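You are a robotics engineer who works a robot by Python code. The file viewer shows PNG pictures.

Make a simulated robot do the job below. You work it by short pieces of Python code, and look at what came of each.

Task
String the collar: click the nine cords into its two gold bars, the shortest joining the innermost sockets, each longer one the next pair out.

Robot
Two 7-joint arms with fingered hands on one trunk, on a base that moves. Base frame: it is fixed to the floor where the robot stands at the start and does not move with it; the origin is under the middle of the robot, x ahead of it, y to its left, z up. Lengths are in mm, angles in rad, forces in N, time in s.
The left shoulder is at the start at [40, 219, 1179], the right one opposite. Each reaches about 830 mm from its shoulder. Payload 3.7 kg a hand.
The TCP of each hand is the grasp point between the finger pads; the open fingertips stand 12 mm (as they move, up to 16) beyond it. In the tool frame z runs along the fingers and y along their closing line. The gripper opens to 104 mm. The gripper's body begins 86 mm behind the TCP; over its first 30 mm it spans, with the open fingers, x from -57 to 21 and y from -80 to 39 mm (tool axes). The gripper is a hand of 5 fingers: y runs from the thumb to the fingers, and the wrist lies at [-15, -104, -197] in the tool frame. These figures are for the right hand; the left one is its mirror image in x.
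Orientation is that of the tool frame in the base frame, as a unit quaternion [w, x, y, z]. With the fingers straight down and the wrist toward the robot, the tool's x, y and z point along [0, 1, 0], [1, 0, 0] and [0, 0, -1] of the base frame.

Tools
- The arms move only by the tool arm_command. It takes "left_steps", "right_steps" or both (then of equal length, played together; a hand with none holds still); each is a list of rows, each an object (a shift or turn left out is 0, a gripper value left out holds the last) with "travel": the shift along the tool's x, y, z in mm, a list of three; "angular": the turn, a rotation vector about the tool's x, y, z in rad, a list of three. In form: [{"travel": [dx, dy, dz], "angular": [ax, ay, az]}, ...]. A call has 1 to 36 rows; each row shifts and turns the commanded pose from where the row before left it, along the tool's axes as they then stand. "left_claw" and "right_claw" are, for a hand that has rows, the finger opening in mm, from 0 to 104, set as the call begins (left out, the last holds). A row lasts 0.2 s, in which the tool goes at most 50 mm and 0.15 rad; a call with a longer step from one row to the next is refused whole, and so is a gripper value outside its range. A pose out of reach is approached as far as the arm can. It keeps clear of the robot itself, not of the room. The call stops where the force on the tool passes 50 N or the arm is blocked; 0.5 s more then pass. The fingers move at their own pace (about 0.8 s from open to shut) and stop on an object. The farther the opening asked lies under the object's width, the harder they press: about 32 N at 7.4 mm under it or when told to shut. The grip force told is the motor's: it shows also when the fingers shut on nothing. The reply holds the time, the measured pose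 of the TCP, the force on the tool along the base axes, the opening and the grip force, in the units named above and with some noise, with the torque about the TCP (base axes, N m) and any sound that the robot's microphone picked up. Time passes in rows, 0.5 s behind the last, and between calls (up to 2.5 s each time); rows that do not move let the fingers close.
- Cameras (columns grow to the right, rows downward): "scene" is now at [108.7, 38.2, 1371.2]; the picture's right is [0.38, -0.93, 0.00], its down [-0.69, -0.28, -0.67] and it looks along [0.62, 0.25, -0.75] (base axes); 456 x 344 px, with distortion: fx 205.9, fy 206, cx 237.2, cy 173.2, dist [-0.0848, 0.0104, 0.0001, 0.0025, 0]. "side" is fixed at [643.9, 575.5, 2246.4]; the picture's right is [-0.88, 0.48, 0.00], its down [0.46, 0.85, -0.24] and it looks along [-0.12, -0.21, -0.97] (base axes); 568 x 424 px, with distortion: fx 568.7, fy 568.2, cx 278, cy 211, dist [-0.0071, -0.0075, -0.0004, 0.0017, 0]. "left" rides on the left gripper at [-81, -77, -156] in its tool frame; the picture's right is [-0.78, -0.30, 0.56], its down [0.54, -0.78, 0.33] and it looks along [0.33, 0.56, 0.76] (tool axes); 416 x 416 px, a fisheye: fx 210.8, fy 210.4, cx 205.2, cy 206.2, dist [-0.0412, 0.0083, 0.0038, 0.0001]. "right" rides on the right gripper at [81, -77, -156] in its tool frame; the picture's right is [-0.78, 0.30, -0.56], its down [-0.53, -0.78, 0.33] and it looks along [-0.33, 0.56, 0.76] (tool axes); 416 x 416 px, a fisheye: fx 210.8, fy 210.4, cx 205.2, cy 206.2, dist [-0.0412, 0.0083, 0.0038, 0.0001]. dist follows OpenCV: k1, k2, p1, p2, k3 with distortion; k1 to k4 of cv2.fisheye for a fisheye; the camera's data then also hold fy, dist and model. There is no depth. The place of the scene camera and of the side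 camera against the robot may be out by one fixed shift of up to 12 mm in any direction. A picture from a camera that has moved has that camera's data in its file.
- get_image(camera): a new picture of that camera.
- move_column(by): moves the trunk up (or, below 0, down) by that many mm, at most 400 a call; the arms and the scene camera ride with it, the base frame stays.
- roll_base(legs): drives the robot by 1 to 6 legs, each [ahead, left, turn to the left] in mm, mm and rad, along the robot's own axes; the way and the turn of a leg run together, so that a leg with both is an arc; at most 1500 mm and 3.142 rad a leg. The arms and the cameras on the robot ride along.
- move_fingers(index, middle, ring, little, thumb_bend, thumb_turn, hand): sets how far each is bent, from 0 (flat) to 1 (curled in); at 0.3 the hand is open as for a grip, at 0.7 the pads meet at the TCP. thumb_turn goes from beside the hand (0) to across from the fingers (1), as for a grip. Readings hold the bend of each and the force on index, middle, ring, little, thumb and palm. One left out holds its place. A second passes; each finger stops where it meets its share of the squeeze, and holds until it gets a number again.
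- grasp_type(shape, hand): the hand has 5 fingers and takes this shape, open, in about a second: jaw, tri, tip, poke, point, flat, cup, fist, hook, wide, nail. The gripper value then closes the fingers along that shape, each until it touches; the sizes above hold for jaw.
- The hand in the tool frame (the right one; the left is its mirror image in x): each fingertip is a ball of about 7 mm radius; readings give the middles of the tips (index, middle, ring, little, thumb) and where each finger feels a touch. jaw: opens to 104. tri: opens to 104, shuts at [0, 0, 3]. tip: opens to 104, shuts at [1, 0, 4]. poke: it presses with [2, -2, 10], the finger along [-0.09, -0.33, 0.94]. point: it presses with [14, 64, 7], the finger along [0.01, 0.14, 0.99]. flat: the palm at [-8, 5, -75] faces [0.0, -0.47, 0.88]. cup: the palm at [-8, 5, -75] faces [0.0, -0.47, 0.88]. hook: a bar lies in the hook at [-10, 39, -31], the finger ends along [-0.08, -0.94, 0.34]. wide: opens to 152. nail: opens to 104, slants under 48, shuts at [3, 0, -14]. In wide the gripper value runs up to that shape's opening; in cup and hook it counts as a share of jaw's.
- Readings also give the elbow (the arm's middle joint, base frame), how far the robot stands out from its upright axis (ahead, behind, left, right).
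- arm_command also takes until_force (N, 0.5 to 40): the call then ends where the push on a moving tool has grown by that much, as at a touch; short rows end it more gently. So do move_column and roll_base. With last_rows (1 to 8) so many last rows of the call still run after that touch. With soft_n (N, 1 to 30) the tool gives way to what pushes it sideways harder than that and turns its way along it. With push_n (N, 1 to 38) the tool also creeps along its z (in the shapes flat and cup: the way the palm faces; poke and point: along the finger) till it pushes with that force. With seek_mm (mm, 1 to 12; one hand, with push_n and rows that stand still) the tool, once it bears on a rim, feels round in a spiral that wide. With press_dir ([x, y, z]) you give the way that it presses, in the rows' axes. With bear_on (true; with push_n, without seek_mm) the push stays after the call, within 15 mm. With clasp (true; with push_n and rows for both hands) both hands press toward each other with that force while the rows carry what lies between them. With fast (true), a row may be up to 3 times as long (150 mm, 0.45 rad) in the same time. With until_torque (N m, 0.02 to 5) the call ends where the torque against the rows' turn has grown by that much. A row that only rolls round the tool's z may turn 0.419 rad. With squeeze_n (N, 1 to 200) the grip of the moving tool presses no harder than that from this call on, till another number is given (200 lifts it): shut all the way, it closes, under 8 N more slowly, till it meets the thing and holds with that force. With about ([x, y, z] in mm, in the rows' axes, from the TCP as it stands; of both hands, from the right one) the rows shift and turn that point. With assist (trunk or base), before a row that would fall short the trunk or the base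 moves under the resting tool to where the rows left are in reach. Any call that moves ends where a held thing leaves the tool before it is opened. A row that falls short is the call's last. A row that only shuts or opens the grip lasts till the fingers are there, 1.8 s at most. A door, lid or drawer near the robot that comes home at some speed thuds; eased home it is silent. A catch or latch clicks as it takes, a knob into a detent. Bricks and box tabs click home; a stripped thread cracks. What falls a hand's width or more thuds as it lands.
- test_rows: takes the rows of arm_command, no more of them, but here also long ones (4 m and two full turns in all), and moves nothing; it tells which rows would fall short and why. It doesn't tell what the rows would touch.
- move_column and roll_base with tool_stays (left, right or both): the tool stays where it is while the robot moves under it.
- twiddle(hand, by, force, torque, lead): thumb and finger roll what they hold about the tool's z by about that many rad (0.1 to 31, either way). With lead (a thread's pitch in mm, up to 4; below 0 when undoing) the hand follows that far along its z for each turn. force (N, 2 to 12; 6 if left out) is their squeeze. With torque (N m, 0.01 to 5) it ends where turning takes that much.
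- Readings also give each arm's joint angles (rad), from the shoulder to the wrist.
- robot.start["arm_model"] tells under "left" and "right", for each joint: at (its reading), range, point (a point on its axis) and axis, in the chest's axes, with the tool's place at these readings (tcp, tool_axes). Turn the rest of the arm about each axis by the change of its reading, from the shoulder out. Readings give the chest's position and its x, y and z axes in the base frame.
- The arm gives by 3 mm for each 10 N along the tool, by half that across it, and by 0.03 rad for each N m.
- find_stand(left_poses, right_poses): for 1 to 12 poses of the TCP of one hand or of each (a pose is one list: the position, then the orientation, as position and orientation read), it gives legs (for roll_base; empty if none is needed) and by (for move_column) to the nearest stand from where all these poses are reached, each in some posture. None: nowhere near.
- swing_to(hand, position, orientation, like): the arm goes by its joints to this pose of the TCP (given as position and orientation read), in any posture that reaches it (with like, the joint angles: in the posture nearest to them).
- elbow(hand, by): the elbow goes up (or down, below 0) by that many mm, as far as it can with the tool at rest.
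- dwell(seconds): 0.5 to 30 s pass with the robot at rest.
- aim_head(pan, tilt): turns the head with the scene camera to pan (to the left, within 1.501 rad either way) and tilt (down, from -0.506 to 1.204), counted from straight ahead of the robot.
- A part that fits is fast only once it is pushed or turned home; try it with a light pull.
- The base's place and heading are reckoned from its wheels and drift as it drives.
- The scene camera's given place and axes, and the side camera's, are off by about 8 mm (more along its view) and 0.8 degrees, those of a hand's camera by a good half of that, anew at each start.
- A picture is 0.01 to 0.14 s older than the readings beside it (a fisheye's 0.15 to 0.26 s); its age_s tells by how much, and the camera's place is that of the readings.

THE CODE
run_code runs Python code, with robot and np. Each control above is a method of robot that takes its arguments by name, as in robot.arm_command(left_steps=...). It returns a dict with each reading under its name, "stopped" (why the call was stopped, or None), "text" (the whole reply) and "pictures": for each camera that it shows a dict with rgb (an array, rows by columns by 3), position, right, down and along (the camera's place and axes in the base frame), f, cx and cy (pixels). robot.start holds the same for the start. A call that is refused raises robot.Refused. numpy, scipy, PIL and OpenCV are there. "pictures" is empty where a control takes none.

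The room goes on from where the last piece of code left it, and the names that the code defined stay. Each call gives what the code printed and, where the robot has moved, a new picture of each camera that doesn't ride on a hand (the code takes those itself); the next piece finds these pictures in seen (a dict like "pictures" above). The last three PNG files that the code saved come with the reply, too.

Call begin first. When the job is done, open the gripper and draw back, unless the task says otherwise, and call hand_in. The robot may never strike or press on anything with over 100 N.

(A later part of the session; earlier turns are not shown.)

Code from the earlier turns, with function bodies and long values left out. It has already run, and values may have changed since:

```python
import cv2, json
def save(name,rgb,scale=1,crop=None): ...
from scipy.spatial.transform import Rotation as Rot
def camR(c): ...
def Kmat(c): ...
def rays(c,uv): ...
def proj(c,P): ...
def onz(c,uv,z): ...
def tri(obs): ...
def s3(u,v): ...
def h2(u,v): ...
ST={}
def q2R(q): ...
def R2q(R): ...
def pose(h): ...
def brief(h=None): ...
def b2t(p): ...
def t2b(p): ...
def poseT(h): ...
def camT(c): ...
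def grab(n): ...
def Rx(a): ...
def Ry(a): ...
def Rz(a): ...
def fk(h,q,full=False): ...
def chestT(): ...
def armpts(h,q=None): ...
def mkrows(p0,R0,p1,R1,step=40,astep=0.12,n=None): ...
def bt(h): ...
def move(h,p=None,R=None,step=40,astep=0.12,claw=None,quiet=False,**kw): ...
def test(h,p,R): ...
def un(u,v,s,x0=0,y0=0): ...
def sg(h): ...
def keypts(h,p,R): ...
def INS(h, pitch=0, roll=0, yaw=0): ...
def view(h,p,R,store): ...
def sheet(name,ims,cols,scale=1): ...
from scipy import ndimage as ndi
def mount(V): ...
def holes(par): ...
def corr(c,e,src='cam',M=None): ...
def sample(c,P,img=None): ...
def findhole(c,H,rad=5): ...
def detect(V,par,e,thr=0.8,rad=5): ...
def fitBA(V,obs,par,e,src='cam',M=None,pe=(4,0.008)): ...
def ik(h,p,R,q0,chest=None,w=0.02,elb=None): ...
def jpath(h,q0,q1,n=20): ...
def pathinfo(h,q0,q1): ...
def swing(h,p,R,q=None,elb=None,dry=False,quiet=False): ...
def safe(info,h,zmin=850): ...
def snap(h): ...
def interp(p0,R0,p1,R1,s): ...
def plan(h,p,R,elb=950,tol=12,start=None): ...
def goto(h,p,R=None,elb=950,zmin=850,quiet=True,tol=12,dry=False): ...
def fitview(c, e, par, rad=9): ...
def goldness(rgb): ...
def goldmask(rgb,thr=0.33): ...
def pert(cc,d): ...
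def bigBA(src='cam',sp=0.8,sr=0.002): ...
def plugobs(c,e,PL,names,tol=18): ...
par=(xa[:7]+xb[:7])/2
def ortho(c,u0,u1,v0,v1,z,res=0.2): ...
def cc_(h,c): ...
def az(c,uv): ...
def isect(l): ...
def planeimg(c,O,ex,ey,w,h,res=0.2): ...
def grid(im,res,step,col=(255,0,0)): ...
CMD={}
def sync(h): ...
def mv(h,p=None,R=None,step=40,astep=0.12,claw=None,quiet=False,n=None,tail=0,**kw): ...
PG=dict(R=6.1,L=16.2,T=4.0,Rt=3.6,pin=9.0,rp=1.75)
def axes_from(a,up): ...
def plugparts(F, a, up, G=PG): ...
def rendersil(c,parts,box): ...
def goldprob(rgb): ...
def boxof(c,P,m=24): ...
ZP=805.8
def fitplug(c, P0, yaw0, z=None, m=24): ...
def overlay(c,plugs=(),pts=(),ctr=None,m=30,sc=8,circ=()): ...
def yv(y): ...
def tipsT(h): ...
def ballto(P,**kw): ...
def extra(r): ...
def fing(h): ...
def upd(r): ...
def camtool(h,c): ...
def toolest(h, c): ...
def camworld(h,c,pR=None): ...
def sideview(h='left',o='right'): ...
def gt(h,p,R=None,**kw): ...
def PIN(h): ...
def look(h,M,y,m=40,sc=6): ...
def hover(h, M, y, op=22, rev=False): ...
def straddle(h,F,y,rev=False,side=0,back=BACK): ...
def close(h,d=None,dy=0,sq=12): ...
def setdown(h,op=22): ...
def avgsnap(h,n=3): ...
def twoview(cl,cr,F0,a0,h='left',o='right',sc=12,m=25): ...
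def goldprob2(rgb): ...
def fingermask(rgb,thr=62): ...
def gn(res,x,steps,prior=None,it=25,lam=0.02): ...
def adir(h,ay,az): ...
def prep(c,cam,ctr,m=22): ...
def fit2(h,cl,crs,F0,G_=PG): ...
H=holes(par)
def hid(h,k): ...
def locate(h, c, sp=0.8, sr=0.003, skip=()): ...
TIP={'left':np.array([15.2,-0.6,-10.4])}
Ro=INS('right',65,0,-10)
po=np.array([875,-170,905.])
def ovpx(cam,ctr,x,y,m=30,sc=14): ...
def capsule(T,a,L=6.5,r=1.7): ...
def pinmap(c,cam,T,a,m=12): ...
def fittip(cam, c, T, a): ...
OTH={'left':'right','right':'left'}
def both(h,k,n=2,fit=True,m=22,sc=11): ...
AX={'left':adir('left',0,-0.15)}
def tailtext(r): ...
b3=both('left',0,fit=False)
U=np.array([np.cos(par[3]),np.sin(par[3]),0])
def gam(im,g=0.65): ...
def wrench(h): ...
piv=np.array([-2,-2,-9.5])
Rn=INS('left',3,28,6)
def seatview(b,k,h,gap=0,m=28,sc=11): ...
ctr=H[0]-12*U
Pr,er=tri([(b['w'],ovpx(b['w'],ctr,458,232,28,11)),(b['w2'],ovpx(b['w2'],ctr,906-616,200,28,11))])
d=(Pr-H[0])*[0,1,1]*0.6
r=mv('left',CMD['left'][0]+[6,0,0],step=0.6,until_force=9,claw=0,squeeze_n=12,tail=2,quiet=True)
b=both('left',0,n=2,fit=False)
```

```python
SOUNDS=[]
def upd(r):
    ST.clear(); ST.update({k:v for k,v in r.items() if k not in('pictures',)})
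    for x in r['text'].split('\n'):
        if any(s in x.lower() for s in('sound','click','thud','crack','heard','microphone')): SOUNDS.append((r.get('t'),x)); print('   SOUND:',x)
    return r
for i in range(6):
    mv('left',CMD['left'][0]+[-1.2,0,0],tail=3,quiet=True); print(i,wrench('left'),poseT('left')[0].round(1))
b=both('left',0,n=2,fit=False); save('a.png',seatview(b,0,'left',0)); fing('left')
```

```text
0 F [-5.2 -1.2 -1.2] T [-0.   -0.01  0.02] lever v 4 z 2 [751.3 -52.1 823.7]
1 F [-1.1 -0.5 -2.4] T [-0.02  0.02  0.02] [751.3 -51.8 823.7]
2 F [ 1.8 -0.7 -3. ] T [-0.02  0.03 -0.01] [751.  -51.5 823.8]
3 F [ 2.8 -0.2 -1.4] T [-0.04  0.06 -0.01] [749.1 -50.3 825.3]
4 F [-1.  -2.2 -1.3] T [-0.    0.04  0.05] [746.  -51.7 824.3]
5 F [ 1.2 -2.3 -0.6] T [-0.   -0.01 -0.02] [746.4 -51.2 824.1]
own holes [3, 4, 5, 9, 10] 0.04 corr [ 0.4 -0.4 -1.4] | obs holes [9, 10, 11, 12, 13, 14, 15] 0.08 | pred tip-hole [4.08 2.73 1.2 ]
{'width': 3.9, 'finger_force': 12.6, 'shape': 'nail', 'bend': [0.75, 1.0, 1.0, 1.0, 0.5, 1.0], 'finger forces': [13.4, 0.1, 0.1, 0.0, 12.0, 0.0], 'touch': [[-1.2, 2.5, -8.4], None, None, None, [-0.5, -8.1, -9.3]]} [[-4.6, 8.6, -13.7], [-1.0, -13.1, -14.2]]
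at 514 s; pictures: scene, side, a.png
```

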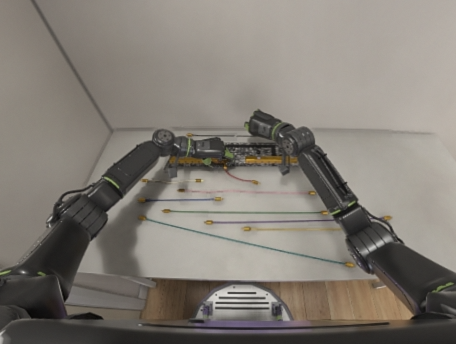

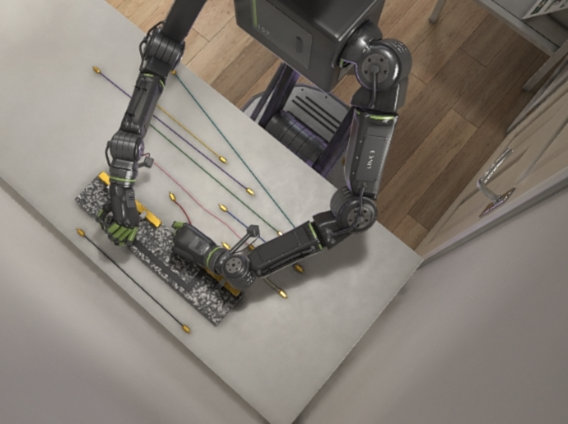

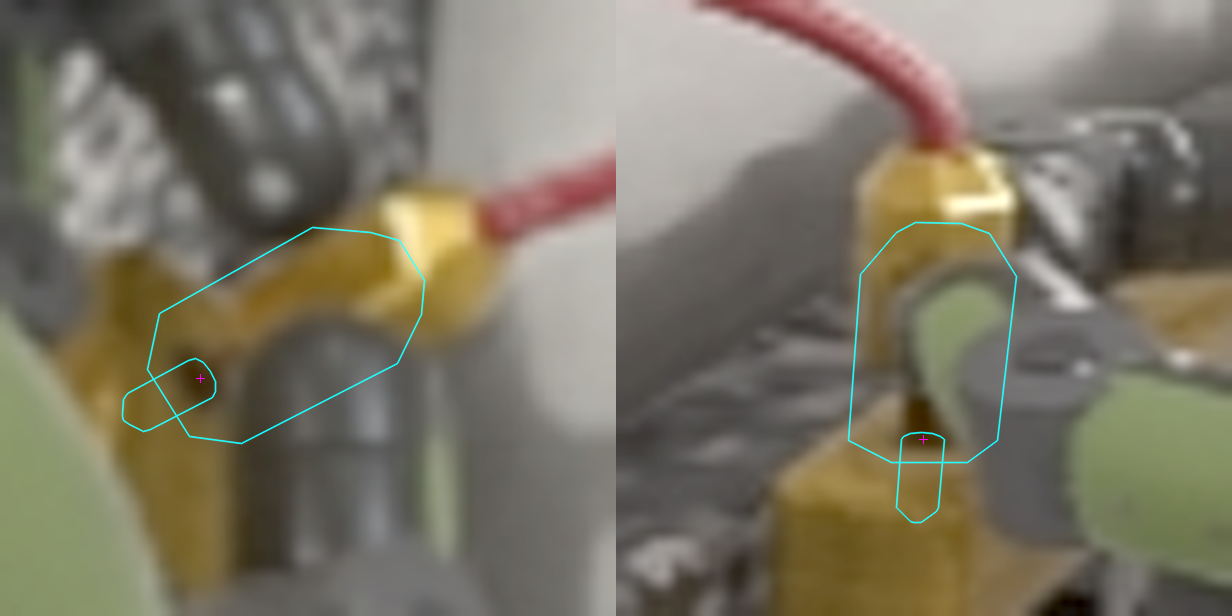

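```python
def fitrear(b,Hk,g0,up=None):
    up=b['R'][:,1] if up is None else up; V=[]
    P0=Hk-(g0+17)*U
    for c,cam in((b['c'],b['w']),(b['co'],b['w2'])):
        box=boxof(cam,P0,18); rgb=c['rgb'][box[1]:box[3],box[0]:box[2]]; f=rgb.astype(np.float32)
        g=(f[...,0]-f[...,2])/(f[...,0]+f[...,2]+12); hue=(f[...,1]-f[...,2])/(f[...,0]-f[...,2]+1e-3)
        G=np.clip((g-0.10)/0.22,0,1)*np.clip((hue-0.25)/0.15,0,1)*np.clip((1.12-hue)/0.12,0,1)
        W=1-ndi.binary_dilation(fingermask(rgb,70),iterations=1)*(G<0.8)
        V.append((cam,box,G,W))
    def geom(x):
        Rr=Hk-(x[0]+20.2)*U+np.array([0,x[1],x[2]]); piv=Hk+U*max(0,(8.2-x[0])/2); a=piv-Rr; a/=np.linalg.norm(a); return Rr+20.2*a,a,Rr
    x=np.array([g0,0,0.])
    for outer in range(3):
        F,a,Rr=geom(x); Ws=[]
        for cam,box,G,W in V:
            near=rendersil(cam,[capsule(Rr-4.5*a,-a,L=13,r=9.5)],box); cord=rendersil(cam,[capsule(Rr-9*a,-a,L=8,r=3.2)],box)
            Ws.append(W*(near>0.5)*(cord<0.3))
        def res(x):
            F,a,_=geom(x); return np.concatenate([((rendersil(cam,plugparts(F,a,up)[:1],box)-G)*W).ravel() for (cam,box,G,_),W in zip(V,Ws)])
        x,sd=gn(res,x,[.3,.3,.3],it=8)
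    F,a,Rr=geom(x); b['F'],b['a']=F,a
    return x,(res(x)**2).sum()
def fitview2(b,Hk,m=26,sc=9):
    return gam(np.hstack([overlay(x,[(b['F'],b['a'],b['R'][:,1])],pts=[Hk],ctr=Hk-13*U,m=m,sc=sc) for x in (b['w'],b['w2'])]))
print(fitrear(b,H[0],7)); i1=fitview2(b,H[0])
print(fitrear(b3,H[0],4)); i2=fitview2(b3,H[0])
save('a.png',np.vstack([i1,i2]))
```

```text
(array([ 7.9 , -0.52, -0.35]), np.float64(7.233484063132404))
(array([ 3.84, -2.54, -0.05]), np.float64(9.395937406440511))
at 514 s; pictures: a.png
```

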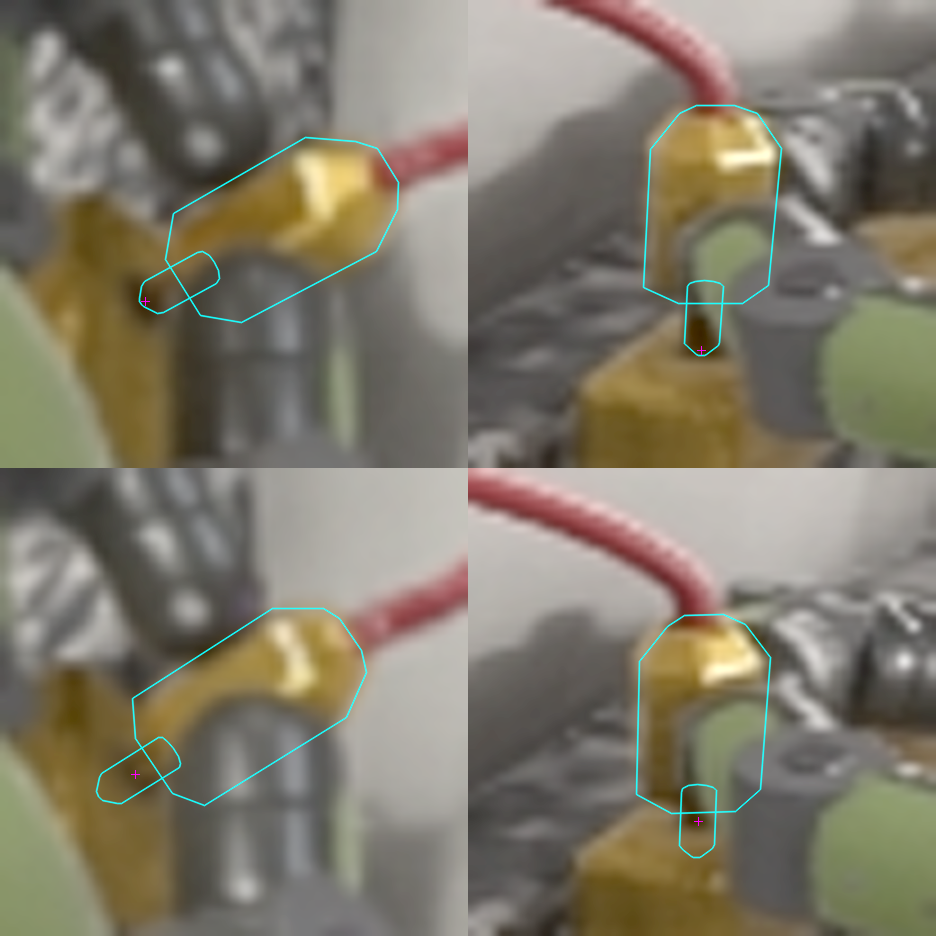

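```python
def track(h,k,g,quiet=True):
    o=OTH[h]; c=snap(h); wr=wrench(h); co=grab(o); co['tp'],co['tR']=poseT(o)
    p,R,K,rms=locate(h,c); po_,Ro_,Ko,rmo=locate(o,co)
    b=dict(c=c,co=co,w=camworld(h,c,(p,R)),w2=camworld(o,co,(po_,Ro_)),p=p,R=R)
    Hk=H[hid(h,k)]; x,cost=fitrear(b,Hk,g); b['x']=x; b['cost']=cost
    pin=p+R@np.array([3.*sg(h),-2,-9.5])
    print(f'gap {x[0]:.1f} rear dv {x[1]:.1f} dz {x[2]:.1f} cost {cost:.0f} | pinch behind front {(b["F"]-pin)@U:.1f} |',wr,'w',ST[h+'_width'],'n',len(K),len(Ko))
    return b
mv('left',claw=0,squeeze_n=8,tail=3,quiet=True)
g=7.9
for i in range(7):
    b=track('left',0,g); g=b['x'][0]
    if b2t(ST['left_contact_force'])[0]<-6: break
    mv('left',CMD['left'][0]+np.array([1.0,0,0])-np.clip(0.4*b['x'],-.6,.6)*[0,1,1],tail=1,quiet=True)
save('a.png',fitview2(b,H[0]))
```

```text
gap 9.4 rear dv -1.0 dz -1.2 cost 9 | pinch behind front 4.3 | F [-0.8  0.5 -0.7] T [ 0.03 -0.   -0.01] w 3.8 n 5 7
gap 8.3 rear dv -1.2 dz 0.1 cost 10 | pinch behind front 4.4 | F [-0.3 -0.6 -0.5] T [0.01 0.03 0.04] w 3.8 n 5 7
gap 8.6 rear dv -1.1 dz 0.0 cost 9 | pinch behind front 4.4 | F [ 0.7 -0.4  0.7] T [0.02 0.01 0.01] w 3.8 n 3 7
gap 8.3 rear dv -0.7 dz -0.0 cost 10 | pinch behind front 4.0 | F [-2.6 -0.4 -0.4] T [-0.02 -0.    0.02] w 3.7 n 3 7
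gap 7.6 rear dv -1.7 dz -0.9 cost 11 | pinch behind front 4.3 | F [-4.4  0.3 -0.7] T [-0.02 -0.06  0.05] lever v 11 z 13 w 3.7 n 3 7
gap 7.8 rear dv -0.6 dz -0.4 cost 10 | pinch behind front 2.3 | F [-4.3 -0.3 -0.2] T [0.01 0.01 0.04] lever v 9 z -1 w 3.6 n 5 7
gap 7.7 rear dv -0.7 dz -0.3 cost 13 | pinch behind front 1.6 | F [-3.4 -1.1 -0.9] T [ 0.04 -0.01  0.03] lever v 9 z 4 w 3.3 n 5 7
at 522 s; pictures: scene, side, a.png
```

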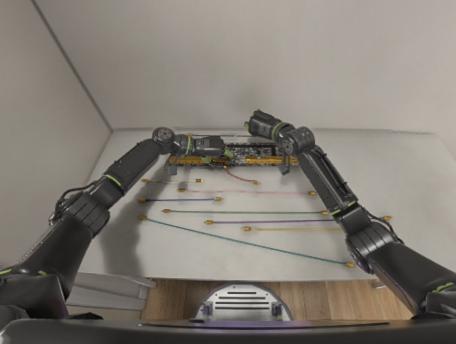

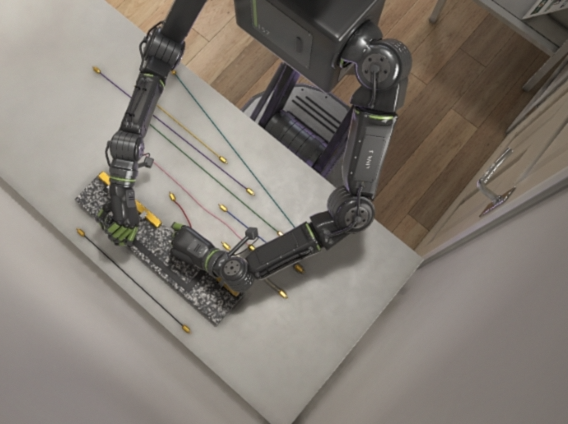

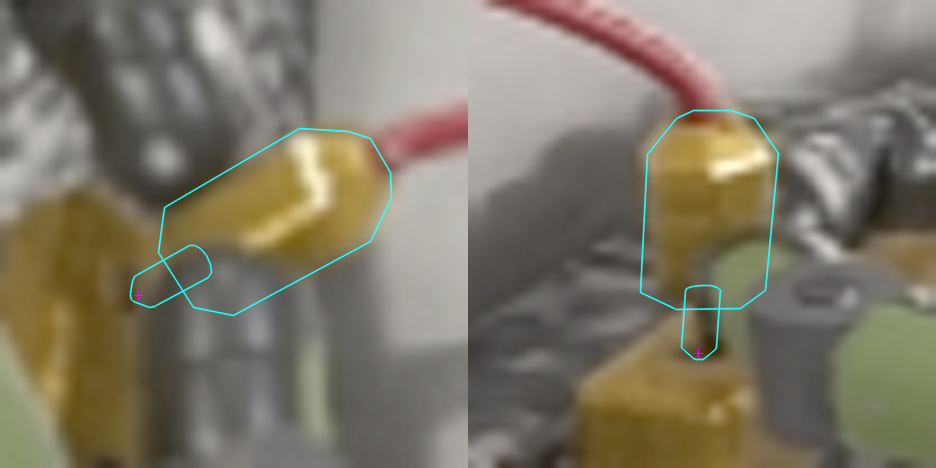

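```python
mv('left',CMD['left'][0]+[-22,0,0],step=5,quiet=True); fing('left')
gt('right',po+[-30,-120,40],Ro)
Rg=INS('left',0,0,25)
mv('left',np.array([708,-52,822.])-Rg@PIN('left'),Rg,step=8,astep=0.08,quiet=True); fing('left')
setdown('left')
F,y,cost,i1=hover('left',np.array([702,-55,ZP]),25); bt('left')
c=snap('left'); save('a.png',np.hstack([i1,cv2.resize(c['rgb'],(480,480))]))
```

```text
{'width': 3.0, 'finger_force': 8.2, 'shape': 'nail', 'bend': [0.75, 1.0, 1.0, 1.0, 0.5, 1.0], 'finger forces': [8.0, 0.0, 0.0, 0.1, 8.2, 0.1], 'touch': [[-3.2, 3.9, -8.2], None, None, None, [-3.1, -6.8, -8.8]]} [[-4.8, 7.9, -12.8], [-4.0, -11.7, -14.3]]
{'width': 3.0, 'finger_force': 8.0, 'shape': 'nail', 'bend': [0.75, 1.0, 1.0, 1.0, 0.5, 1.0], 'finger forces': [7.7, 0.0, 0.0, 0.0, 8.1, 0.0], 'touch': [[-3.0, 2.8, -8.6], None, None, None, [-4.2, -7.7, -9.3]]} [[-4.8, 7.9, -12.8], [-4.0, -11.7, -14.3]]
left p [711.7 -53.2 800.6] x [0.91 0.41 0.  ] z [ 0. -0. -1.] F [-0.1  0.2  0.8] w 3.0 gf 7.7 elb [ 485.  262. 1052.] j [ 1.01  0.55 -1.36  1.46  1.32 -0.8  -0.35] stop stopped in row 7 (left hand): the force on the tool changed by as much as was asked; the commanded pose now lies on the row's line, as far along as the tool got
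   err [ 0.9 -2.5  9.6] [ -2.  -4. -10.] {}
hover [711.4 -51.3 805.8] 23.0 0.047 off [0.4 1.2 0.5]
left p [690.8 -45.3 834. ] x [ 0.9   0.43 -0.01] z [-0.01 -0.   -1.  ] F [-0.1  0.2  0.9] w 22.6 gf 0.0 elb [ 477.  282. 1065.] j [ 1.04  0.63 -1.35  1.63  1.28 -0.86 -0.22] stop None
at 533 s; pictures: scene, side, a.png
```

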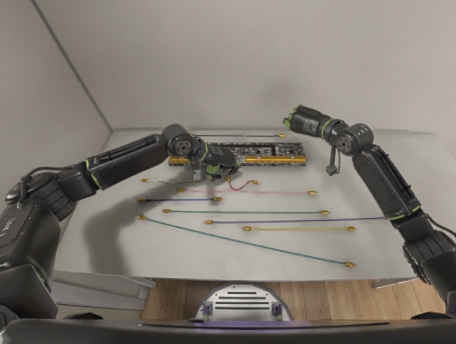

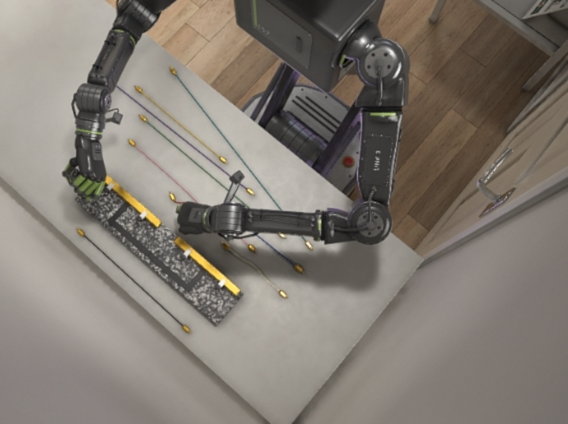

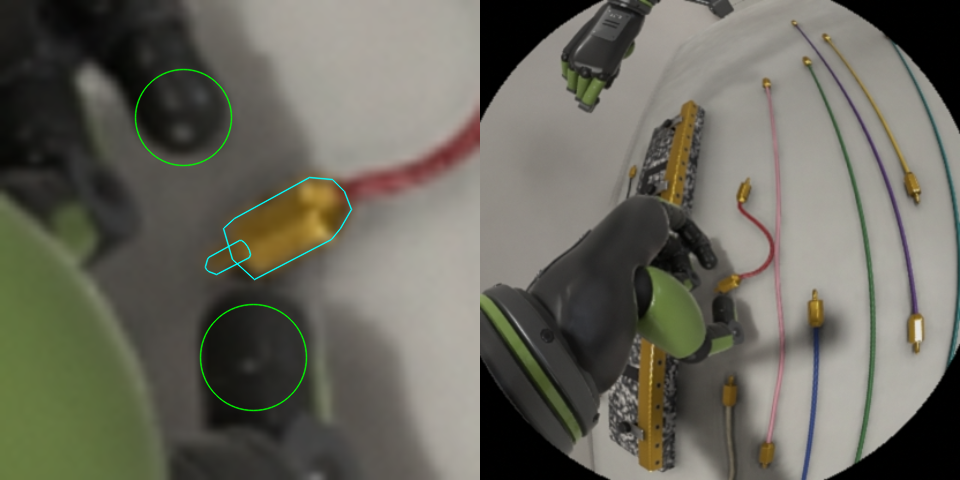

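```python
def straddle(h,F,y,rev=False,side=0,back=12.5,pitch=5):
    Rg=INS(h,pitch,0,y+(180 if rev else 0)); M=F-back*yv(y)
    tgt=np.r_[M[:2],812]-Rg@(PIN(h)+[0,side,0])
    mv(h,tgt+[0,0,14],Rg,step=15,quiet=True)
    r=mv(h,tgt,Rg,step=4,until_force=3,quiet=True)
    F2,y2,cost,im,p,R=look(h,F-8*yv(y),y); dw=(F2-back*yv(y2)-p-R@PIN(h))*[1,1,0]; d=R.T@dw
    print('straddle',F2.round(1),round(y2,1),round(cost,3),'plug off pinch (tool)',d.round(1),'z',p[2].round(1),r['stopped'])
    return F2,y2,cost,im,d
def close(h,d=None,dy=0,sq=6):
    if d is not None:
        Rn=Rz(dy)@CMD[h][1]; mv(h,CMD[h][0]+CMD[h][1]@PIN(h)+(CMD[h][1]@np.array([d[0],d[1],0]))*[1,1,0]-Rn@PIN(h),Rn,quiet=True)
    mv(h,push_n=3,tail=5,quiet=True); z0=poseT(h)[0][2]
    mv(h,claw=0,squeeze_n=5,push_n=3,tail=7,quiet=True)
    r=mv(h,CMD[h][0]+[0,0,12],step=4,quiet=True)
    if not r['stopped']: r=mv(h,claw=0,squeeze_n=sq,tail=3,quiet=True)
    print('z at table',z0.round(1),'w',ST[h+'_width'],'touch',[t for t in (ST.get(h+'_touch') or []) if t]); c=snap(h)
    return overlay(camtool(h,c),[],ctr=np.array([0,0,-12.]),m=40,sc=6)
upd(robot.elbow(hand='left',by=-50))
F,y2,cost,i2,d=straddle('left',F,y)
ims=[i2]
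if cost<0.3 and np.abs(d[:2]).max()<4 and not ST['stopped']:
    ims.append(close('left',d*[1,0.5,0],dy=(y2-y)/2))
sheet('a.png',ims,2,1); bt('left')
```

```text
straddle [712.1 -51.  805.8] 21.3 0.054 plug off pinch (tool) [-1.2  1.9 -0.1] z 799.4 None
z at table 793.4 w 5.1 touch [[-0.2, 4.0, -9.2], [-1.4, -7.2, -9.4]]
left p [705.2 -54.3 803.6] x [0.92 0.38 0.09] z [ 0.08  0.04 -1.  ] F [-0.1 -0.4 -0.4] w 5.1 gf 6.1 elb [ 458.  255. 1008.] j [ 0.82  0.52 -1.09  1.55  1.08 -0.96 -0.39] stop None
at 544 s; pictures: scene, side, a.png
```

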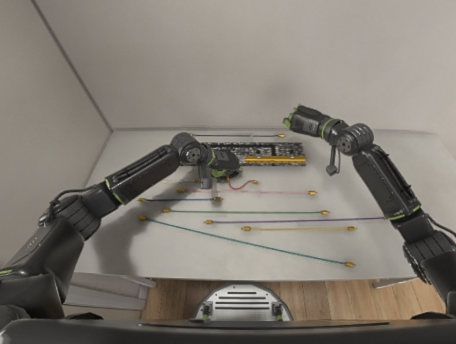

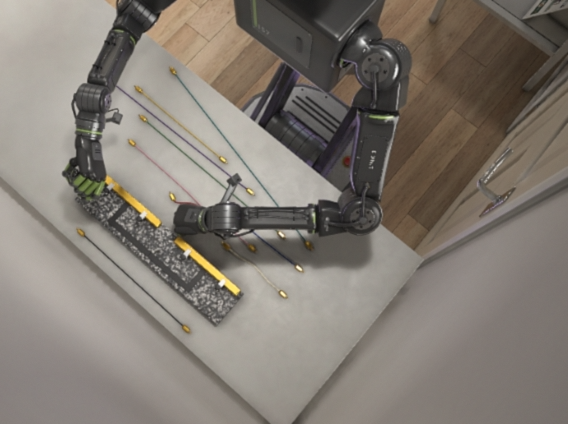

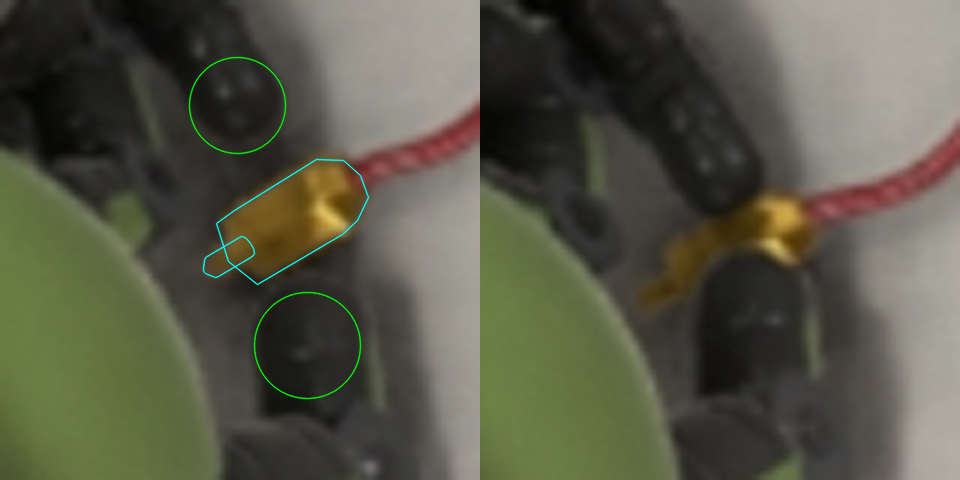

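```python
def measure(h,k,n=2,show=True):
    o=OTH[h]; c=avgsnap(h,n); co=avgsnap(o,n)
    p,R,K,rms=locate(h,c); po_,Ro_,Ko,rmo=locate(o,co)
    w=camworld(h,c,(p,R)); w2=camworld(o,co,(po_,Ro_)); T0=p+R@TIP[h]; a=R@AX[h]; Hk=H[hid(h,k)]
    b=dict(c=c,co=co,w=w,w2=w2,p=p,R=R)
    u1,s1=fittip(w,c,T0,a); u2,s2=fittip(w2,co,T0,a); T,er=tri([(w,u1),(w2,u2)])
    x,cost=fitrear(b,T,8.2); Rr=T-(x[0]+20.2)*U+np.array([0,x[1],x[2]]); a=T-Rr; L=np.linalg.norm(a); a/=L
    b.update(T=T,a=a,F=T-8.2*a,ok=(min(s1,s2)>0.7 and er[0]<0.6 and abs(L-28.4)<1.6))
    b['ang']=np.degrees([np.arctan2(a[1],a[0])-par[3],np.arcsin(a[2])])
    print(f'tip-hole {(T-Hk).round(2)} yaw/up {b["ang"].round(1)} L {L:.1f} | miss {er[0]:.2f} sc {s1:.2f} {s2:.2f} cost {cost:.0f} | tool tip {(R.T@(T-p)).round(1)} dir {(R.T@a).round(2)} | holes {len(K)} {len(Ko)} ok {b["ok"]}')
    b['im']=fitview2(b,T+13*U-14*a,m=26,sc=9) if False else gam(np.hstack([overlay(x_,[(b['F'],a,R[:,1])],pts=[Hk],ctr=T-9*a,m=26,sc=9) for x_ in (w,w2)]))
    return b
def adopt(h,b): TIP[h]=b['R'].T@(b['T']-b['p']); AX[h]=b['R'].T@b['a']
TIP['left']=np.array([18,-1.5,-9.]); AX['left']=adir('left',0,0)
Ri=INS('left',4,26,0)
mv('left',H[0]+[-30,0,0]-INS('left',4,12,12)@TIP['left'],INS('left',4,12,12),step=8,astep=0.08,quiet=True)
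mv('left',H[0]+[-12,0,0]-Ri@TIP['left'],Ri,step=8,astep=0.08,tail=1)
mv('right',po,Ro,step=30,tail=2,quiet=True)
b=measure('left',0); save('a.png',b['im'])
```

```text
left p [726.1 -50.4 819.1] x [1.   0.03 0.06] z [ 0.07 -0.44 -0.9 ] F [-0.1 -0.5  0.5] w 5.1 gf 5.8 elb [454. 234. 992.] j [ 0.74  0.44 -0.82  1.12  1.88 -1.1  -1.48] stop None
   err [-1.   0.4 -3.3] [-2.  3.  3.] {}
tip-hole [-14.18   2.1   -1.65] yaw/up [5.9 9.3] L 28.4 | miss 0.08 sc 0.94 0.86 cost 36 | tool tip [ 16.4  -0.9 -11.7] dir [ 0.99 -0.02 -0.12] | holes 3 9 ok True
at 550 s; pictures: scene, side, a.png
```

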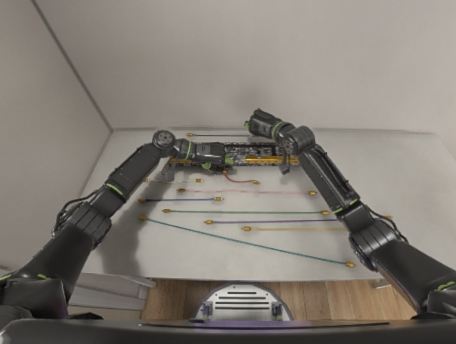

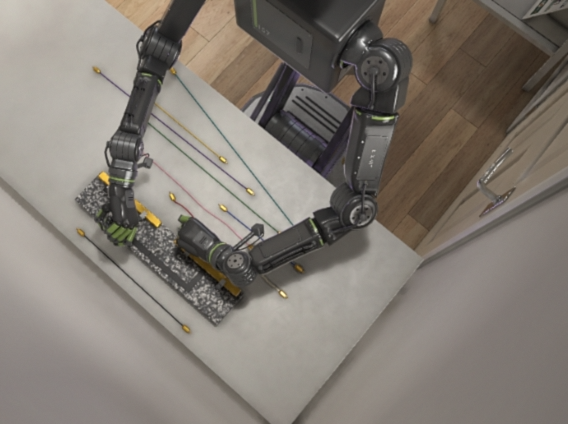

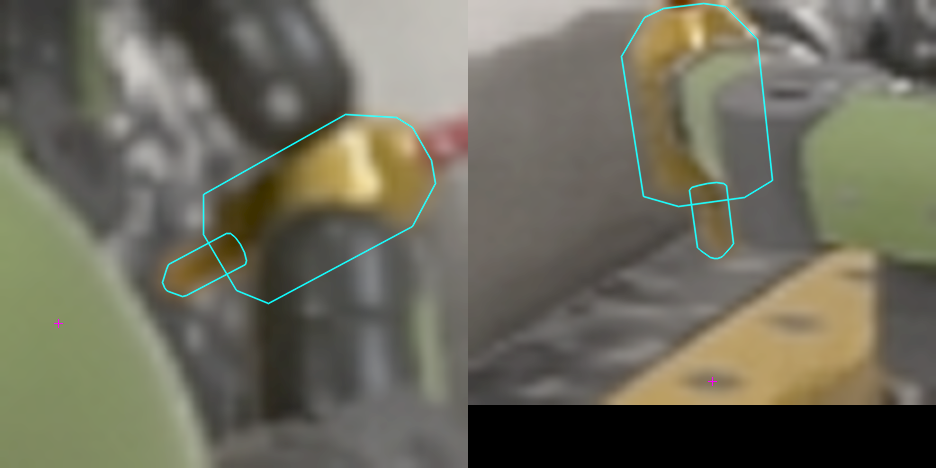

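```python
def align(h,k,b,gap,yaw=1.5,up=1.0,step=4):
    # turn about the tip so the plug points along the socket, and set the tip 'gap' before the hole
    Hk=H[hid(h,k)]; s=-sg(h); ya=np.radians(yaw*s)+par[3]; u_=np.radians(up)
    want=np.array([np.cos(ya)*np.cos(u_),np.sin(ya)*np.cos(u_),np.sin(u_)])
    a=b['R']@AX[h]; T=b['p']+b['R']@TIP[h]; ax=np.cross(a,want); dR=Rot.from_rotvec(ax/np.linalg.norm(ax)*np.arcsin(np.linalg.norm(ax))).as_matrix()
    p0,R0=CMD[h]; R1=dR@R0
    p1=p0+R0@TIP[h]+(Hk-gap*U-T)-R1@TIP[h]
    mv(h,p1,R1,step=step,astep=0.04,tail=1,quiet=True)
def ownpose(h,k,n=1):
    c=avgsnap(h,n); p,R,K,rms=locate(h,c); d=p+R@TIP[h]-H[hid(h,k)]; return d,dict(c=c,p=p,R=R,K=K)
adopt('left',b); align('left',0,b,9)
b=measure('left',0); i1=b['im']; adopt('left',b); align('left',0,b,2.5)
for i in range(2):
    d,o=ownpose('left',0); print('own tip-hole',d.round(2),o['K'])
    if np.abs(d[1:]).max()>0.25: mv('left',CMD['left'][0]-d*[0,1,1],tail=1,quiet=True)
g=8.2-d[0]
for i in range(9):
    mv('left',CMD['left'][0]+U*(2.0 if i==0 else 1.0),tail=2,quiet=True); g-=1+(i==0)
    b=track('left',0,g); g=b['x'][0]
    if b2t(ST['left_contact_force'])[0]<-2.6: break
save('a.png',np.vstack([i1,fitview2(b,H[0])]))
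```

```text
tip-hole [-10.4   -0.08   0.55] yaw/up [3.6 1.5] L 27.4 | miss 0.25 sc 0.94 0.88 cost 22 | tool tip [ 15.4  -1.5 -12.6] dir [ 0.99 -0.05 -0.15] | holes 3 8 ok True
own tip-hole [-1.94  0.15  0.59] [3, 4, 5]
own tip-hole [-1.89  0.1   0.59] [3, 4, 5]
gap 7.6 rear dv 1.6 dz -1.9 cost 14 | pinch behind front 10.4 | F [ 0.1  0.2 -0.6] T [-0.01  0.03  0.  ] w 5.2 n 4 7
gap 7.1 rear dv -0.2 dz -2.3 cost 19 | pinch behind front 10.7 | F [-2.1 -0.4 -0.6] T [-0.01 -0.01  0.01] w 5.2 n 3 7
gap 6.2 rear dv -1.5 dz -2.1 cost 25 | pinch behind front 10.5 | F [-1.5 -1.3  0.4] T [ 0.06 -0.04  0.05] w 5.4 n 3 7
gap 5.9 rear dv -1.3 dz -3.0 cost 30 | pinch behind front 10.3 | F [-3.1  0.5  2.4] T [ 0.04 -0.06  0.18] lever v 57 z 19 w 4.4 n 3 7
at 561 s; pictures: scene, side, a.png
```

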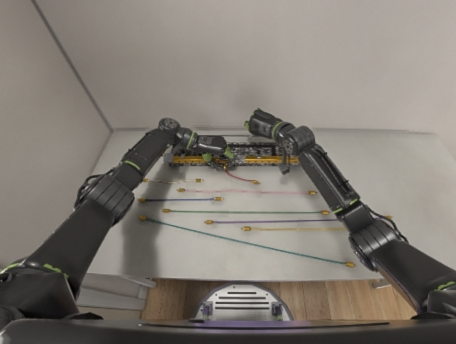

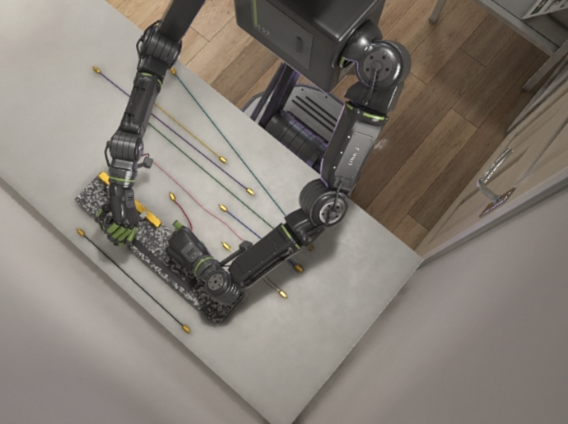

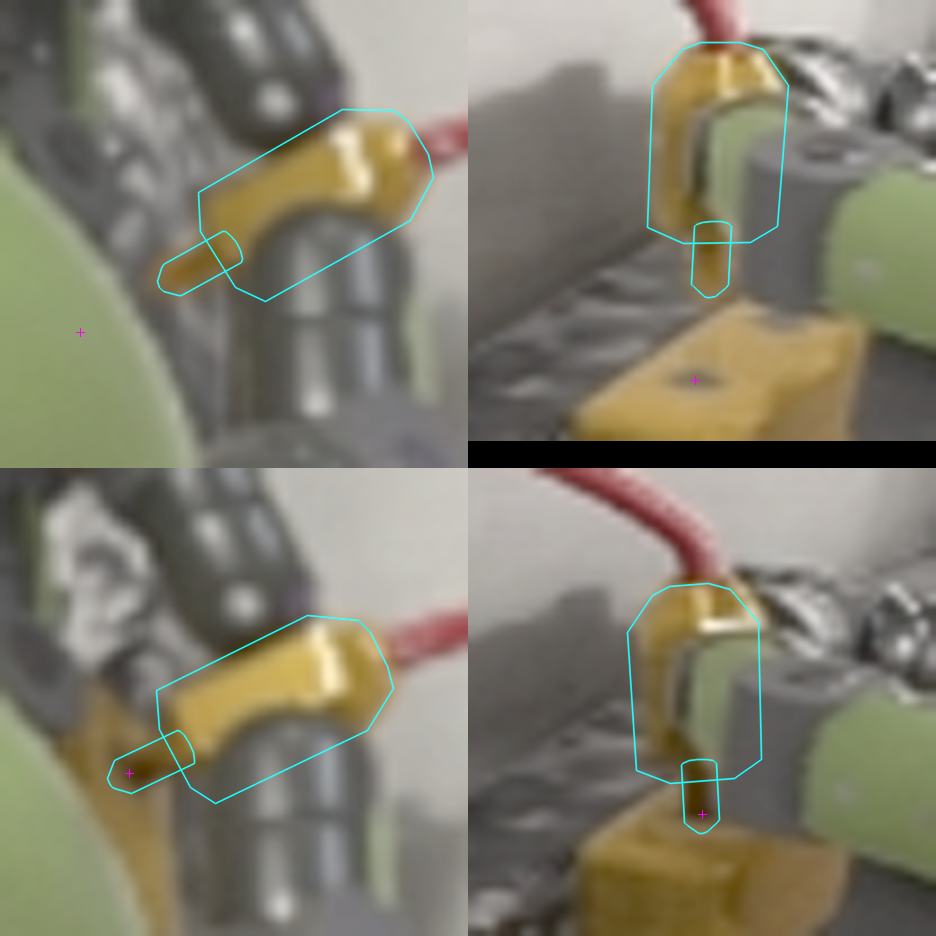

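```python
def lean(h,deg,piv=None,yaw=0,adv=0):
    p0,R0=CMD[h]; piv=np.array([3.*sg(h),-1.8,-10.0]) if piv is None else piv
    y=R0[:,1]; cand=Rot.from_rotvec(y*np.radians(deg)).as_matrix()
    if (cand@R0)[0,2]<R0[0,2]: cand=cand.T
    if deg<0: cand=cand.T
    R1=Rz(-sg(h)*yaw)@cand@R0
    mv(h,p0+R0@piv-R1@piv+adv*U,R1,astep=0.03,tail=2,quiet=True)
def hang(h):
    R=poseT(h)[1]; x=-sg(h)*R[:,0]; return np.degrees([np.arctan2(x[1],x[0]),np.arcsin(x[2]),np.arcsin(R[2,1])]).round(1)
print('hand yaw/up/roll',hang('left'))
o=[]
for i in range(2):
    lean('left',6); print(hang('left')); b=track('left',0,g); g=b['x'][0]; o.append(fitview2(b,H[0]))
fing('left'); save('a.png',np.vstack(o))
```

```text
hand yaw/up/roll [-4.4 -5.3 26.3]
[-1.9 -0.1 26.3]
gap 5.1 rear dv -0.4 dz -3.7 cost 32 | pinch behind front 10.4 | F [-1.7 -0.5  0.1] T [-0.02 -0.   -0.02] w 4.9 n 3 7
[ 0.7  5.1 26.2]
gap 6.4 rear dv 1.3 dz -2.6 cost 29 | pinch behind front 9.1 | F [-0.7 -1.1 -0.6] T [0.   0.03 0.01] w 5.0 n 3 7
{'width': 5.0, 'finger_force': 5.9, 'shape': 'nail', 'bend': [0.75, 1.0, 1.0, 1.0, 0.5, 1.0], 'finger forces': [7.5, 0.0, 0.0, 0.0, 6.0, 0.0], 'touch': [[-1.2, 3.5, -7.8], None, None, None, [-0.7, -7.1, -8.2]]} [[-4.6, 7.6, -13.2], [-3.4, -13.1, -15.5]]
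at 565 s; pictures: scene, side, a.png
```

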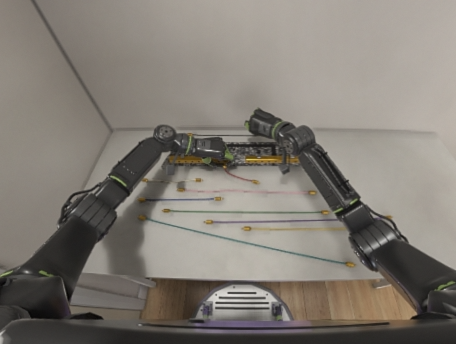

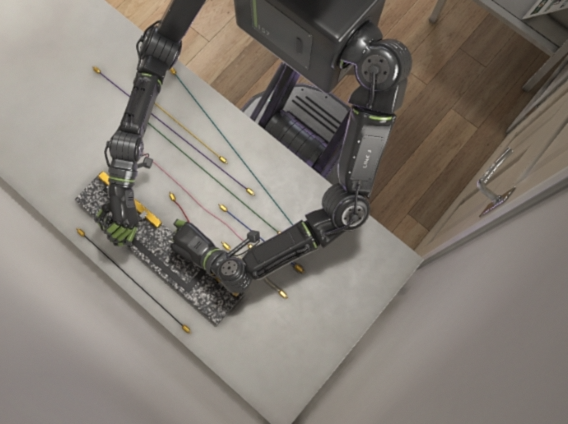

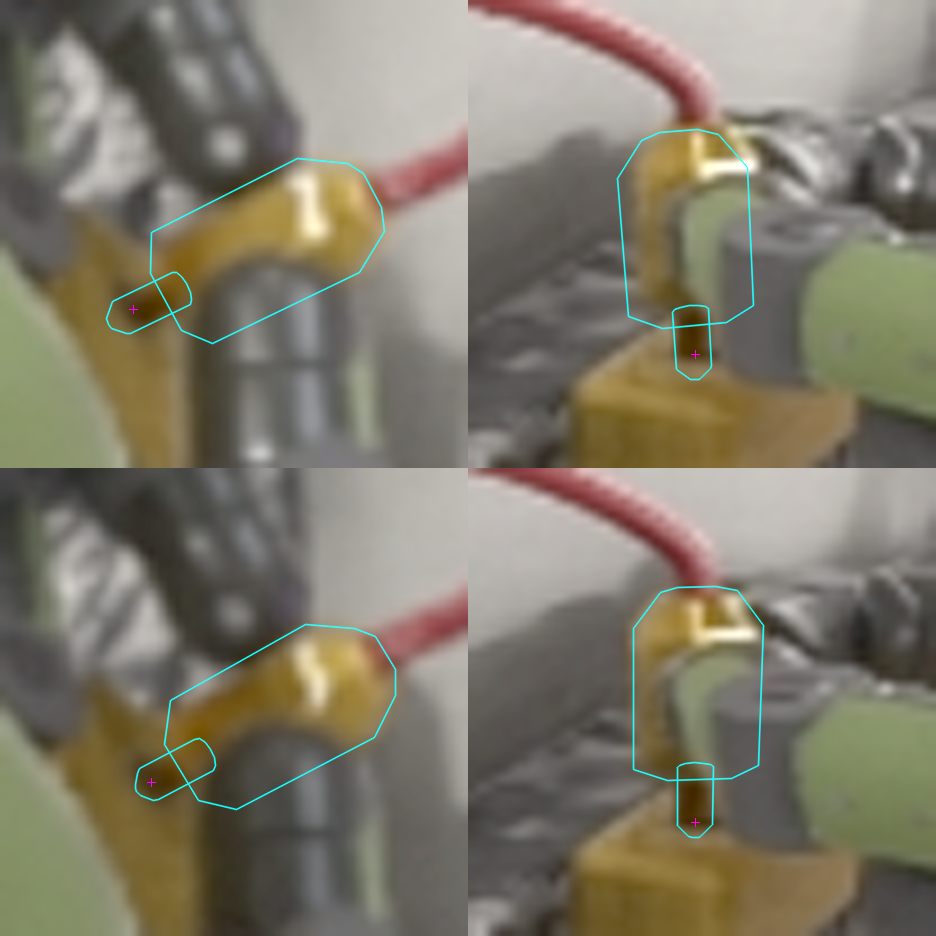

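```python
def goldlin(rgb):
    f=rgb.astype(np.float32); C=f[...,0]-f[...,2]; hue=(f[...,1]-f[...,2])/(np.abs(C)+1e-3)
    ok=np.clip((hue-0.25)/0.15,0,1)*np.clip((1.15-hue)/0.12,0,1); C=np.clip(C-7,0,None)*ok
    Cm=np.clip(ndi.grey_dilation(C,size=(5,5)),38,95); G=np.clip(C/Cm*1.25-0.15,0,1)
    hi=(f[...,0]>210)&(ndi.grey_dilation(C,size=(5,5))>55); G[hi]=1
    return G
def fitrear(b,Hk,g0,up=None):
    up=b['R'][:,1] if up is None else up; V=[]
    P0=Hk-(g0+17)*U
    for c,cam in((b['c'],b['w']),(b['co'],b['w2'])):
        box=boxof(cam,P0,18); rgb=c['rgb'][box[1]:box[3],box[0]:box[2]]; G=goldlin(rgb); f=rgb.astype(np.float32)
        fm=((f.max(-1)<48)|(f[...,1]>f[...,0]+5))&(G<0.5)
        W=1-ndi.binary_dilation(fm,iterations=1)*(G<0.8)
        V.append((cam,box,G,W))
    def geom(x):
        Rr=Hk-(x[0]+20.2)*U+np.array([0,x[1],x[2]]); piv=Hk+U*max(0,(8.2-x[0])/2); a=piv-Rr; a/=np.linalg.norm(a); return Rr+20.2*a,a,Rr
    x=np.array([g0,0,0.]); p,R=b['p'],b['R']
    # the fingertips hide part of the plug: leave those pixels out
    hh='left' if b['w']['position'][1]>b['w2']['position'][1] else 'right'; s=sg(hh)
    th=[p+R@np.array(v) for v in([3*s,-11.5,-14.3],[2*s,-33,-21])]; ix=[p+R@np.array(v) for v in([4*s,8,-13.5],[3*s,29,-18])]
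    def caps(A,B,r):
        a=(A-B)/np.linalg.norm(A-B); return capsule(A+a*r,a,L=np.linalg.norm(A-B)+r,r=r)
    occ=[rendersil(V[0][0],[caps(*th,8.3)],V[0][1]),rendersil(V[1][0],[caps(*ix,8.5)],V[1][1])]
    for outer in range(3):
        F,a,Rr=geom(x); Ws=[]
        for (cam,box,G,W),oc in zip(V,occ):
            near=rendersil(cam,[capsule(Rr-4.5*a,-a,L=17,r=9.5)],box); cord=rendersil(cam,[capsule(Rr-9*a,-a,L=8,r=3.2)],box)
            Ws.append(W*(near>0.5)*(cord<0.3)*((oc<0.3)|(G>0.8)))
        def res(x):
            F,a,_=geom(x); return np.concatenate([((rendersil(cam,plugparts(F,a,up,PGs)[:1],box)-G)*W).ravel() for (cam,box,G,_),W in zip(V,Ws)])
        x,sd=gn(res,x,[.3,.3,.3],it=8)
    F,a,Rr=geom(x); b['F'],b['a']=F,a; b['dbg']=np.hstack([cv2.resize(np.dstack([G,G*W,W*0.5])*255,(288,288),interpolation=cv2.INTER_NEAREST).astype(np.uint8) for (_,_,G,_),W in zip(V,Ws)])
    return x,(res(x)**2).sum()
PGs=dict(PG,R=5.9,Rt=3.4)
print(fitrear(b,H[0],6)); save('a.png',np.vstack([fitview2(b,H[0],m=24,sc=6),b['dbg']]),1.6)
print(fitrear(b3,H[0],4))
```

```text
(array([ 5.52,  1.9 , -2.81]), np.float64(7.74985544727229))
(array([ 3.65, -2.92, -0.32]), np.float64(18.73280775290037))
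at 565 s; pictures: a.png
```

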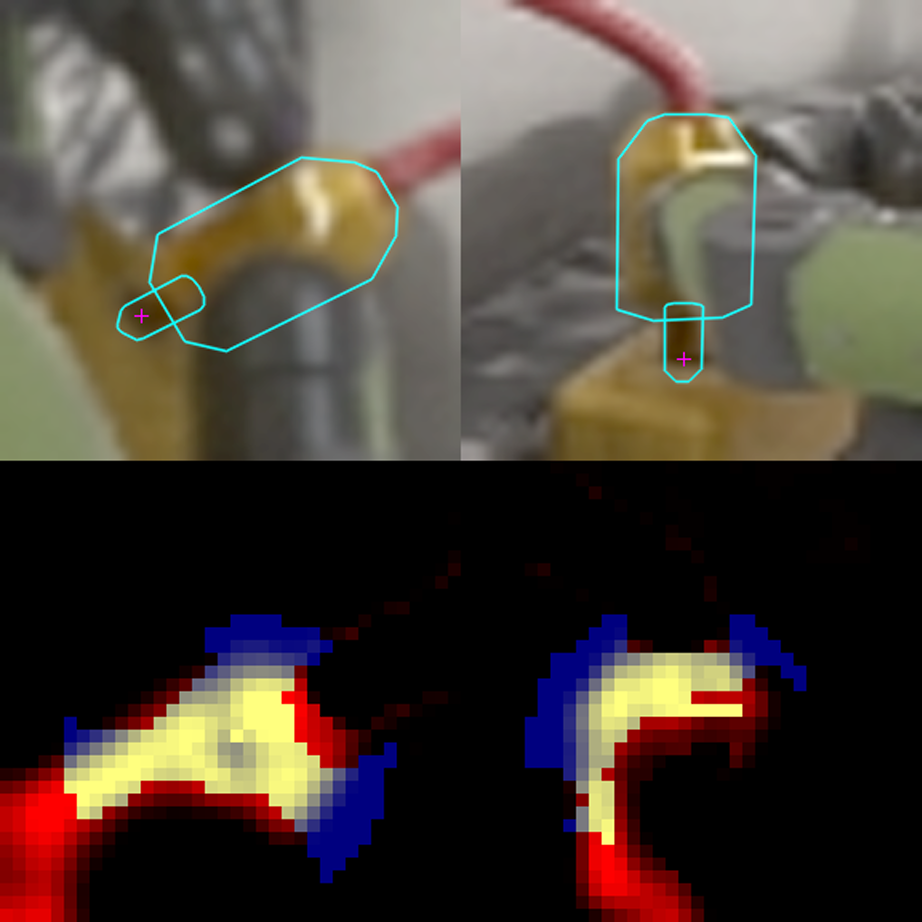

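```python
g=5.5; x=np.array([5.5,1.9,-2.8])
for i in range(8):
    mv('left',CMD['left'][0]+U*(0.5 if np.abs(x[1:]).max()>1.5 else 1.0)-np.clip(0.55*x,-1.5,1.5)*[0,1,1],tail=2,quiet=True)
    b=track('left',0,g); x=b['x']; g=x[0]
    if b2t(ST['left_contact_force'])[0]<-3.2 or g<0.8: break
save('a.png',fitview2(b,H[0]))
```

```text
gap 5.6 rear dv -0.1 dz -1.4 cost 8 | pinch behind front 9.3 | F [ 0.5 -1.3 -0.1] T [-0.01  0.01  0.03] w 4.8 n 4 7
gap 5.6 rear dv -0.2 dz -0.7 cost 10 | pinch behind front 8.6 | F [-2.3 -1.4 -1.6] T [-0.03 -0.04  0.02] w 4.8 n 3 7
gap 5.6 rear dv 0.4 dz -0.6 cost 9 | pinch behind front 8.3 | F [-3.   0.1 -1.4] T [-0.03 -0.04  0.03] w 5.2 n 3 7
gap 5.3 rear dv 0.7 dz 1.3 cost 7 | pinch behind front 7.4 | F [-4.9 -0.9 -1.1] T [-0.01 -0.01  0.03] lever v 6 z 1 w 5.2 n 3 7
at 570 s; pictures: scene, side, a.png
```

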